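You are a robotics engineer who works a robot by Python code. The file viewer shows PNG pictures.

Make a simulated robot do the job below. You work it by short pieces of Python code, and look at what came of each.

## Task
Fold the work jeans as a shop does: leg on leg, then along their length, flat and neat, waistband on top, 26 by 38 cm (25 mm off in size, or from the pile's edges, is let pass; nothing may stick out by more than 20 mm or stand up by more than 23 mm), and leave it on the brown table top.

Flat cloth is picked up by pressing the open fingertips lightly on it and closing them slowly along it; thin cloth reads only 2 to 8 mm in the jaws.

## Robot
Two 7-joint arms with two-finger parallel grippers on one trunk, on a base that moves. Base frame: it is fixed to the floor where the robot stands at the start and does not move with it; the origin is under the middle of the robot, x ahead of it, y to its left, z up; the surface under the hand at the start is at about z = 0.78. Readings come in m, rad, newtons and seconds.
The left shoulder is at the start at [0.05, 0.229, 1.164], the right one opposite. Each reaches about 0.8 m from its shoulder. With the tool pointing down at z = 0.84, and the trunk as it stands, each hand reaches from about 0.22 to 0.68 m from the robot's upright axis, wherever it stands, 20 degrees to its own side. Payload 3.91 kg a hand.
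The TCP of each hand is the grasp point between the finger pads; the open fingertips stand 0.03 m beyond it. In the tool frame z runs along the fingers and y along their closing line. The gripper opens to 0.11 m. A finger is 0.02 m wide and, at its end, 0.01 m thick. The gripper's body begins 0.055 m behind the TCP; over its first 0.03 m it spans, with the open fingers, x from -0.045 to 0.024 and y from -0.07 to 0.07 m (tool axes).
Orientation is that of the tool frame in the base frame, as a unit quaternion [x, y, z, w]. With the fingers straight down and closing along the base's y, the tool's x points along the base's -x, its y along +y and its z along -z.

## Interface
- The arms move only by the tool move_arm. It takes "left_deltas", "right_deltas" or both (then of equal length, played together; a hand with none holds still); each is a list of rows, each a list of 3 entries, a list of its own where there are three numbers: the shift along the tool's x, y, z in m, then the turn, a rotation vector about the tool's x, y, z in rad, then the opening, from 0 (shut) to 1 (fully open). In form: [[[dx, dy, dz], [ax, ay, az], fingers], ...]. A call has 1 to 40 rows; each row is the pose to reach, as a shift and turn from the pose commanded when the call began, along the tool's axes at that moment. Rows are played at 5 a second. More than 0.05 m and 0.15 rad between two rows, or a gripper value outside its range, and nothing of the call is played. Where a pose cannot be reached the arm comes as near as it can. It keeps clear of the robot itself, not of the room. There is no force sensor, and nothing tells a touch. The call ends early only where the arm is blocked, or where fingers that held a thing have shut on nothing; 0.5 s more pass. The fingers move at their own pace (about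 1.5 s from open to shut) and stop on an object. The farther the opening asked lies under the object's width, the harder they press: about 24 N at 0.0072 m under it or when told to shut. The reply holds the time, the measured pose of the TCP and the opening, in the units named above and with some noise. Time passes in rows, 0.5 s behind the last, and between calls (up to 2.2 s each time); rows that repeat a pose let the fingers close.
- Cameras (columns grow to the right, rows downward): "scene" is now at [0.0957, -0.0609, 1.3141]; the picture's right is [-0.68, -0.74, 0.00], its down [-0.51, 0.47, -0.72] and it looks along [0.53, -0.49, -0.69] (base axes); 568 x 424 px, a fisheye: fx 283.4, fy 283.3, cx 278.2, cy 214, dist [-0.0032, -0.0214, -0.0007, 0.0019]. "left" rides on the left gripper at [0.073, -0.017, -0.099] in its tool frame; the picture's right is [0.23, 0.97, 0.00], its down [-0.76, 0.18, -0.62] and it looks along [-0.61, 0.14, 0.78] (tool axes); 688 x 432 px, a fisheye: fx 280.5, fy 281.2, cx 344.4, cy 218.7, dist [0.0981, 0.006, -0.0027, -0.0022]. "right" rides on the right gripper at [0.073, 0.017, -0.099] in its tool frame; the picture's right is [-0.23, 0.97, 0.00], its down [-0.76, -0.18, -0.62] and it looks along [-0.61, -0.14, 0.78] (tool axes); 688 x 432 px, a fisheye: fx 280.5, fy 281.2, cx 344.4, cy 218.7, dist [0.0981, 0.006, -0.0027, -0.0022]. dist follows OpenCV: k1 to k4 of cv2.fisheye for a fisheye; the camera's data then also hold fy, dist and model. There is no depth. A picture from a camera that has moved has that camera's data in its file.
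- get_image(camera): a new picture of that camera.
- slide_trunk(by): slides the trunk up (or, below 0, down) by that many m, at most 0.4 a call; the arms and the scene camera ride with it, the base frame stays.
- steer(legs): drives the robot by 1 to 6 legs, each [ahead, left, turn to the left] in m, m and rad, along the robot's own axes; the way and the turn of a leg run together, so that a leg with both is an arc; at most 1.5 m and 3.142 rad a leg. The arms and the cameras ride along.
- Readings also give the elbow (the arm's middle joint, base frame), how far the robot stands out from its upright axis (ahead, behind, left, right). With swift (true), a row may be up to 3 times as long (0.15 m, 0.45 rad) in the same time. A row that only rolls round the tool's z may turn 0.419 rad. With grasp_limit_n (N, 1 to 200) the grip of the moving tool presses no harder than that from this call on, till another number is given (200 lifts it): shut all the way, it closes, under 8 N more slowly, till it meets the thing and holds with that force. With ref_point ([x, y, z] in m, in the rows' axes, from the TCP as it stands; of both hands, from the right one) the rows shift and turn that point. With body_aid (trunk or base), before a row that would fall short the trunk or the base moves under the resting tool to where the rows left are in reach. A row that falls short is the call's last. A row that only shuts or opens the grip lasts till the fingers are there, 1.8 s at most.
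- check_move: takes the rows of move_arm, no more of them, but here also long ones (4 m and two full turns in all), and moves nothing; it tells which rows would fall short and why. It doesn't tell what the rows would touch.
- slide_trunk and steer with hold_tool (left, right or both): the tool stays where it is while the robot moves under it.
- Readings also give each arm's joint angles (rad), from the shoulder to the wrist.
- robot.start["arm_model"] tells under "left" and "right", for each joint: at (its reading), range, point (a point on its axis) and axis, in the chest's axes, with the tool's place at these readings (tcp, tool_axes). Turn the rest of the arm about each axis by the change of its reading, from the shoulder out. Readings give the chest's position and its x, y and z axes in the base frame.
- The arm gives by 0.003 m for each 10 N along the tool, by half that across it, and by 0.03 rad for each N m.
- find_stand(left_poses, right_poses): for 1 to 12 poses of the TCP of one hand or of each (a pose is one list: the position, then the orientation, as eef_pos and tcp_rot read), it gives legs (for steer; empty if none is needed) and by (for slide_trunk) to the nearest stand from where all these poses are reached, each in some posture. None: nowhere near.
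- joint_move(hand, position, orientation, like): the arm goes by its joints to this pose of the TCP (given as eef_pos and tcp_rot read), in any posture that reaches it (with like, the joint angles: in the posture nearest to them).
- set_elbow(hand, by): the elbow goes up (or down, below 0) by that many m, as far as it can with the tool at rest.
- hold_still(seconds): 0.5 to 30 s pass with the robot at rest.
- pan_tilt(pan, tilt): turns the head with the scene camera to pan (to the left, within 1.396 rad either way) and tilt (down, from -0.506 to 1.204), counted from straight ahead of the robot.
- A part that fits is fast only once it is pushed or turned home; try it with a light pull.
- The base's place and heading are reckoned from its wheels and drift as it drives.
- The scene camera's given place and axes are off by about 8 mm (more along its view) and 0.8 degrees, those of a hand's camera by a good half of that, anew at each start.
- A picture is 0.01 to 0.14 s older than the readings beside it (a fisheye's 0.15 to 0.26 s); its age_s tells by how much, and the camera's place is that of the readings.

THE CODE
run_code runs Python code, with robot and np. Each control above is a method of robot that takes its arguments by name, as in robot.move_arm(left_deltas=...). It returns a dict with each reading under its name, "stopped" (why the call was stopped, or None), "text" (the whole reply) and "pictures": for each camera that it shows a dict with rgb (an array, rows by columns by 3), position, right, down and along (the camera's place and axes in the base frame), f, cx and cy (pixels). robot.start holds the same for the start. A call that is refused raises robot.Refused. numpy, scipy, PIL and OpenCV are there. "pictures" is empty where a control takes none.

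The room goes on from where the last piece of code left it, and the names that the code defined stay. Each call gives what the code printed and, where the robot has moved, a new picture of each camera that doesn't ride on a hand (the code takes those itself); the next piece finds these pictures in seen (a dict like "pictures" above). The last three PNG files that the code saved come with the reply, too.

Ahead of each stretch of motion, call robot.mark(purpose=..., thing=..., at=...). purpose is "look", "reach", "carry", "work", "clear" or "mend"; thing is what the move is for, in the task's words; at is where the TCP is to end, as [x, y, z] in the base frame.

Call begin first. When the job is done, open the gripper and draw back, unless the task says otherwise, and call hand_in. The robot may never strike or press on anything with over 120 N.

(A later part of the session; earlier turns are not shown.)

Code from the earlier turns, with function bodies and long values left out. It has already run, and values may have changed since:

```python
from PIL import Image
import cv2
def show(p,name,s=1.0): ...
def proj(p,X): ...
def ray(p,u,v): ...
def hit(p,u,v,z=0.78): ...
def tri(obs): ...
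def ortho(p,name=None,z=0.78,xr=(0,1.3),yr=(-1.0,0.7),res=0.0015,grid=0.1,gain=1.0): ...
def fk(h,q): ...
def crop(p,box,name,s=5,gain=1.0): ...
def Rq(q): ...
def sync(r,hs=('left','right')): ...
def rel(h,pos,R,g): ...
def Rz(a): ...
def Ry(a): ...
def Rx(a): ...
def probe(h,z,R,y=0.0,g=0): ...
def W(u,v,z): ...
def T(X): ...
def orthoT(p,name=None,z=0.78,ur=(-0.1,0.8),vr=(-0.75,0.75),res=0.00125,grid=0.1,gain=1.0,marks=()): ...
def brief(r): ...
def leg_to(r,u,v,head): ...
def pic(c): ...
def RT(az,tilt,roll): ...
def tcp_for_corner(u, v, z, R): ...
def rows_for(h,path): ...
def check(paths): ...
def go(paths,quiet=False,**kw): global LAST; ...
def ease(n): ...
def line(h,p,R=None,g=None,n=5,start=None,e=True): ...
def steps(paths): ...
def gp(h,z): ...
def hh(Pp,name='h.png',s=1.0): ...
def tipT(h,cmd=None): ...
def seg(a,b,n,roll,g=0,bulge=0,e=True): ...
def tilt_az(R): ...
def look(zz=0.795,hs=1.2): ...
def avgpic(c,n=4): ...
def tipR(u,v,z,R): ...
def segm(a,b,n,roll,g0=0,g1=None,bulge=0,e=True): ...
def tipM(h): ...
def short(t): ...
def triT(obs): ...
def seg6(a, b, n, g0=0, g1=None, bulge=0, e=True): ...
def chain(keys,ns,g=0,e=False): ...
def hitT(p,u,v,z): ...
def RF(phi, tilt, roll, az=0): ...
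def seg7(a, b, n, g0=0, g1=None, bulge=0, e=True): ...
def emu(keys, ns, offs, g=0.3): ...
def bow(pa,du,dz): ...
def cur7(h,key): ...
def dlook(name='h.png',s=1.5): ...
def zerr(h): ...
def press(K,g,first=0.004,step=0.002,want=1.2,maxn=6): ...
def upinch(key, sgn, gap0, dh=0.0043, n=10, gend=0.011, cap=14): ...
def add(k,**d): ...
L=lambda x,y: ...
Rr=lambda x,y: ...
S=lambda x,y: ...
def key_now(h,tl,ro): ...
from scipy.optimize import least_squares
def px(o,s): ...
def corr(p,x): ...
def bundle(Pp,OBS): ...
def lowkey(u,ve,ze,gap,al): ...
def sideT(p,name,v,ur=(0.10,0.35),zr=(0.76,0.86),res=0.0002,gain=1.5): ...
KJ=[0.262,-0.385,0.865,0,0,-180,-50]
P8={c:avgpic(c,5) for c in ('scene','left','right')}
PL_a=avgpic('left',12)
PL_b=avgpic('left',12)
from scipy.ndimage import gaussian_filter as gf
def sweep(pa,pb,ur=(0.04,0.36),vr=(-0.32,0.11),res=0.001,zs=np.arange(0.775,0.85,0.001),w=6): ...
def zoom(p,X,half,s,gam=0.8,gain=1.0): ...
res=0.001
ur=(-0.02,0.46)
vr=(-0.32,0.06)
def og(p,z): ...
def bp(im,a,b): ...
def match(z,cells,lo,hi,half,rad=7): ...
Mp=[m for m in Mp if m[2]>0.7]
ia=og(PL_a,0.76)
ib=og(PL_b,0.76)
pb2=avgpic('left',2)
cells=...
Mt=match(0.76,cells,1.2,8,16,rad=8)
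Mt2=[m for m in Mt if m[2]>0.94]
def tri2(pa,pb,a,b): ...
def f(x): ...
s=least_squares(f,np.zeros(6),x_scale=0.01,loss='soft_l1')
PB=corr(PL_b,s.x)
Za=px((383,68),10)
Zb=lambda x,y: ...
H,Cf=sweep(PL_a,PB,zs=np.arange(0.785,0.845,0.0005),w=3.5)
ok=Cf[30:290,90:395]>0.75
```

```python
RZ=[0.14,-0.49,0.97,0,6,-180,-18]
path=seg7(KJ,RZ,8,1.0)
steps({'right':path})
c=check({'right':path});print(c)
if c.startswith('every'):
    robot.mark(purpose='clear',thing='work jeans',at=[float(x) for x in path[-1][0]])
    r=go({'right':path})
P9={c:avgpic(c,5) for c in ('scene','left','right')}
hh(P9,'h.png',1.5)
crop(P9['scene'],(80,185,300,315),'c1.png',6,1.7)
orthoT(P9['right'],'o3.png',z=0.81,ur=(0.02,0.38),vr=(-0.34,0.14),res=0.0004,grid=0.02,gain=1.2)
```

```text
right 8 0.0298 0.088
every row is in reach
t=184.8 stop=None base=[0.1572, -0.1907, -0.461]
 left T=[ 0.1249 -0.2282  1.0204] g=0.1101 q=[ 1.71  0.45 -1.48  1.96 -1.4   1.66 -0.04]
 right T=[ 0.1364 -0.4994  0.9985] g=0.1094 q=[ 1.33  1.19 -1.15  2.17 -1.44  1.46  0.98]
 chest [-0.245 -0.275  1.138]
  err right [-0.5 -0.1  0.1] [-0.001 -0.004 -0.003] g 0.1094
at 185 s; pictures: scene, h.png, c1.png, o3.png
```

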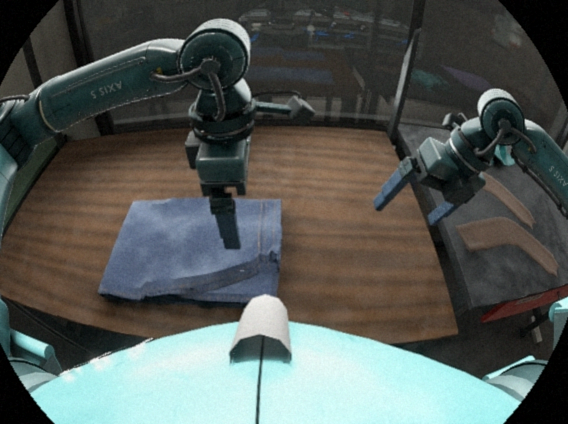

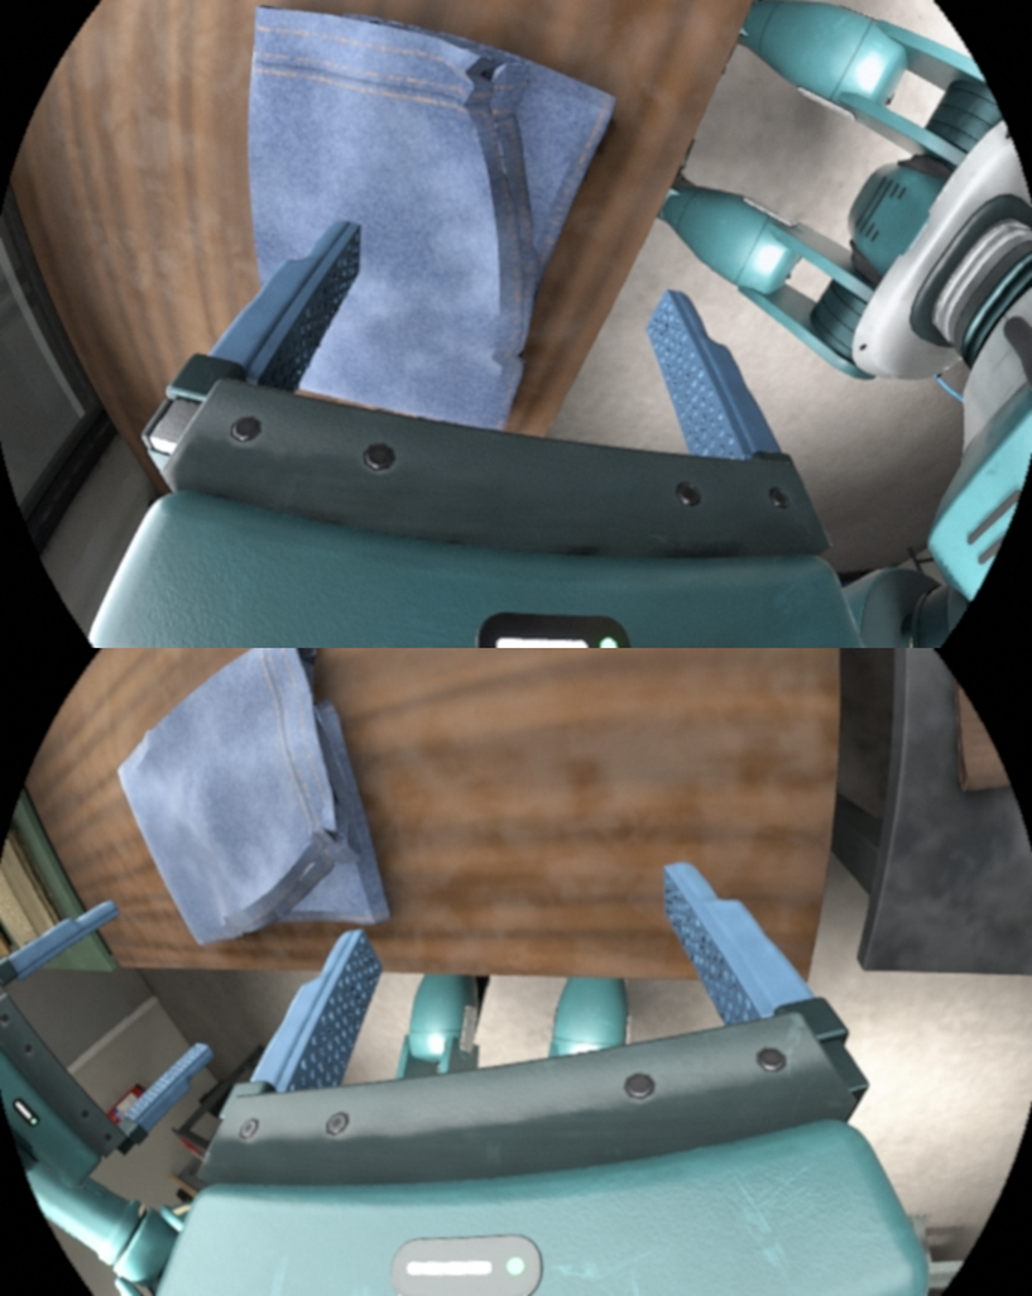

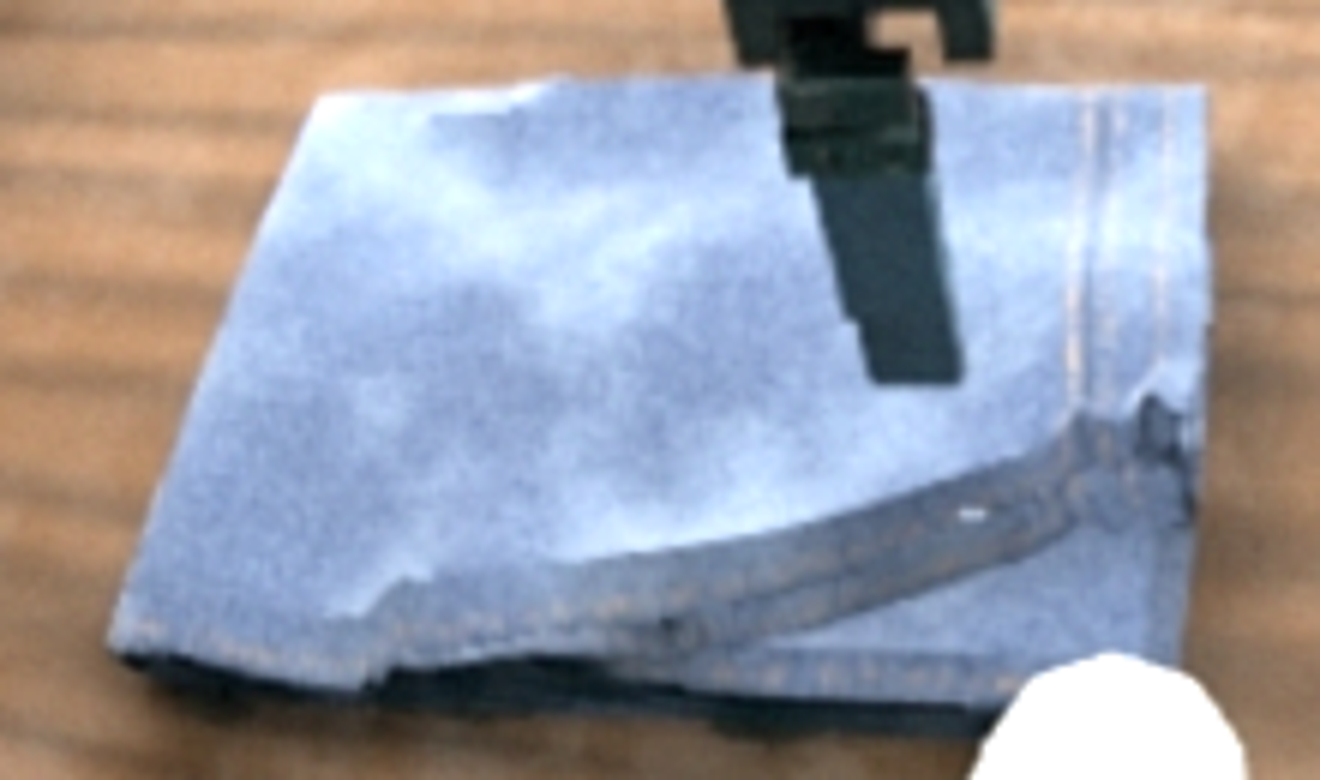

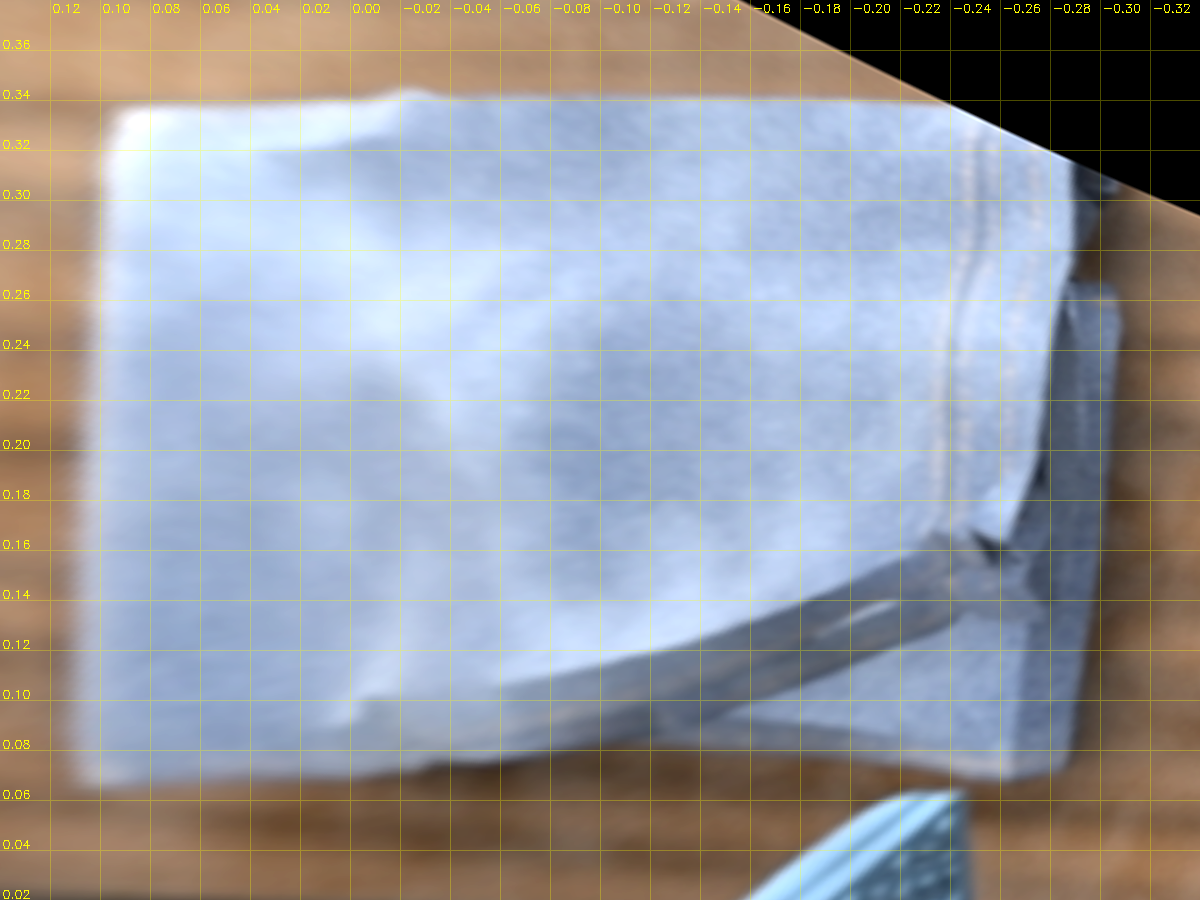

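Request:
hand_in()

```text
Handed in.
```

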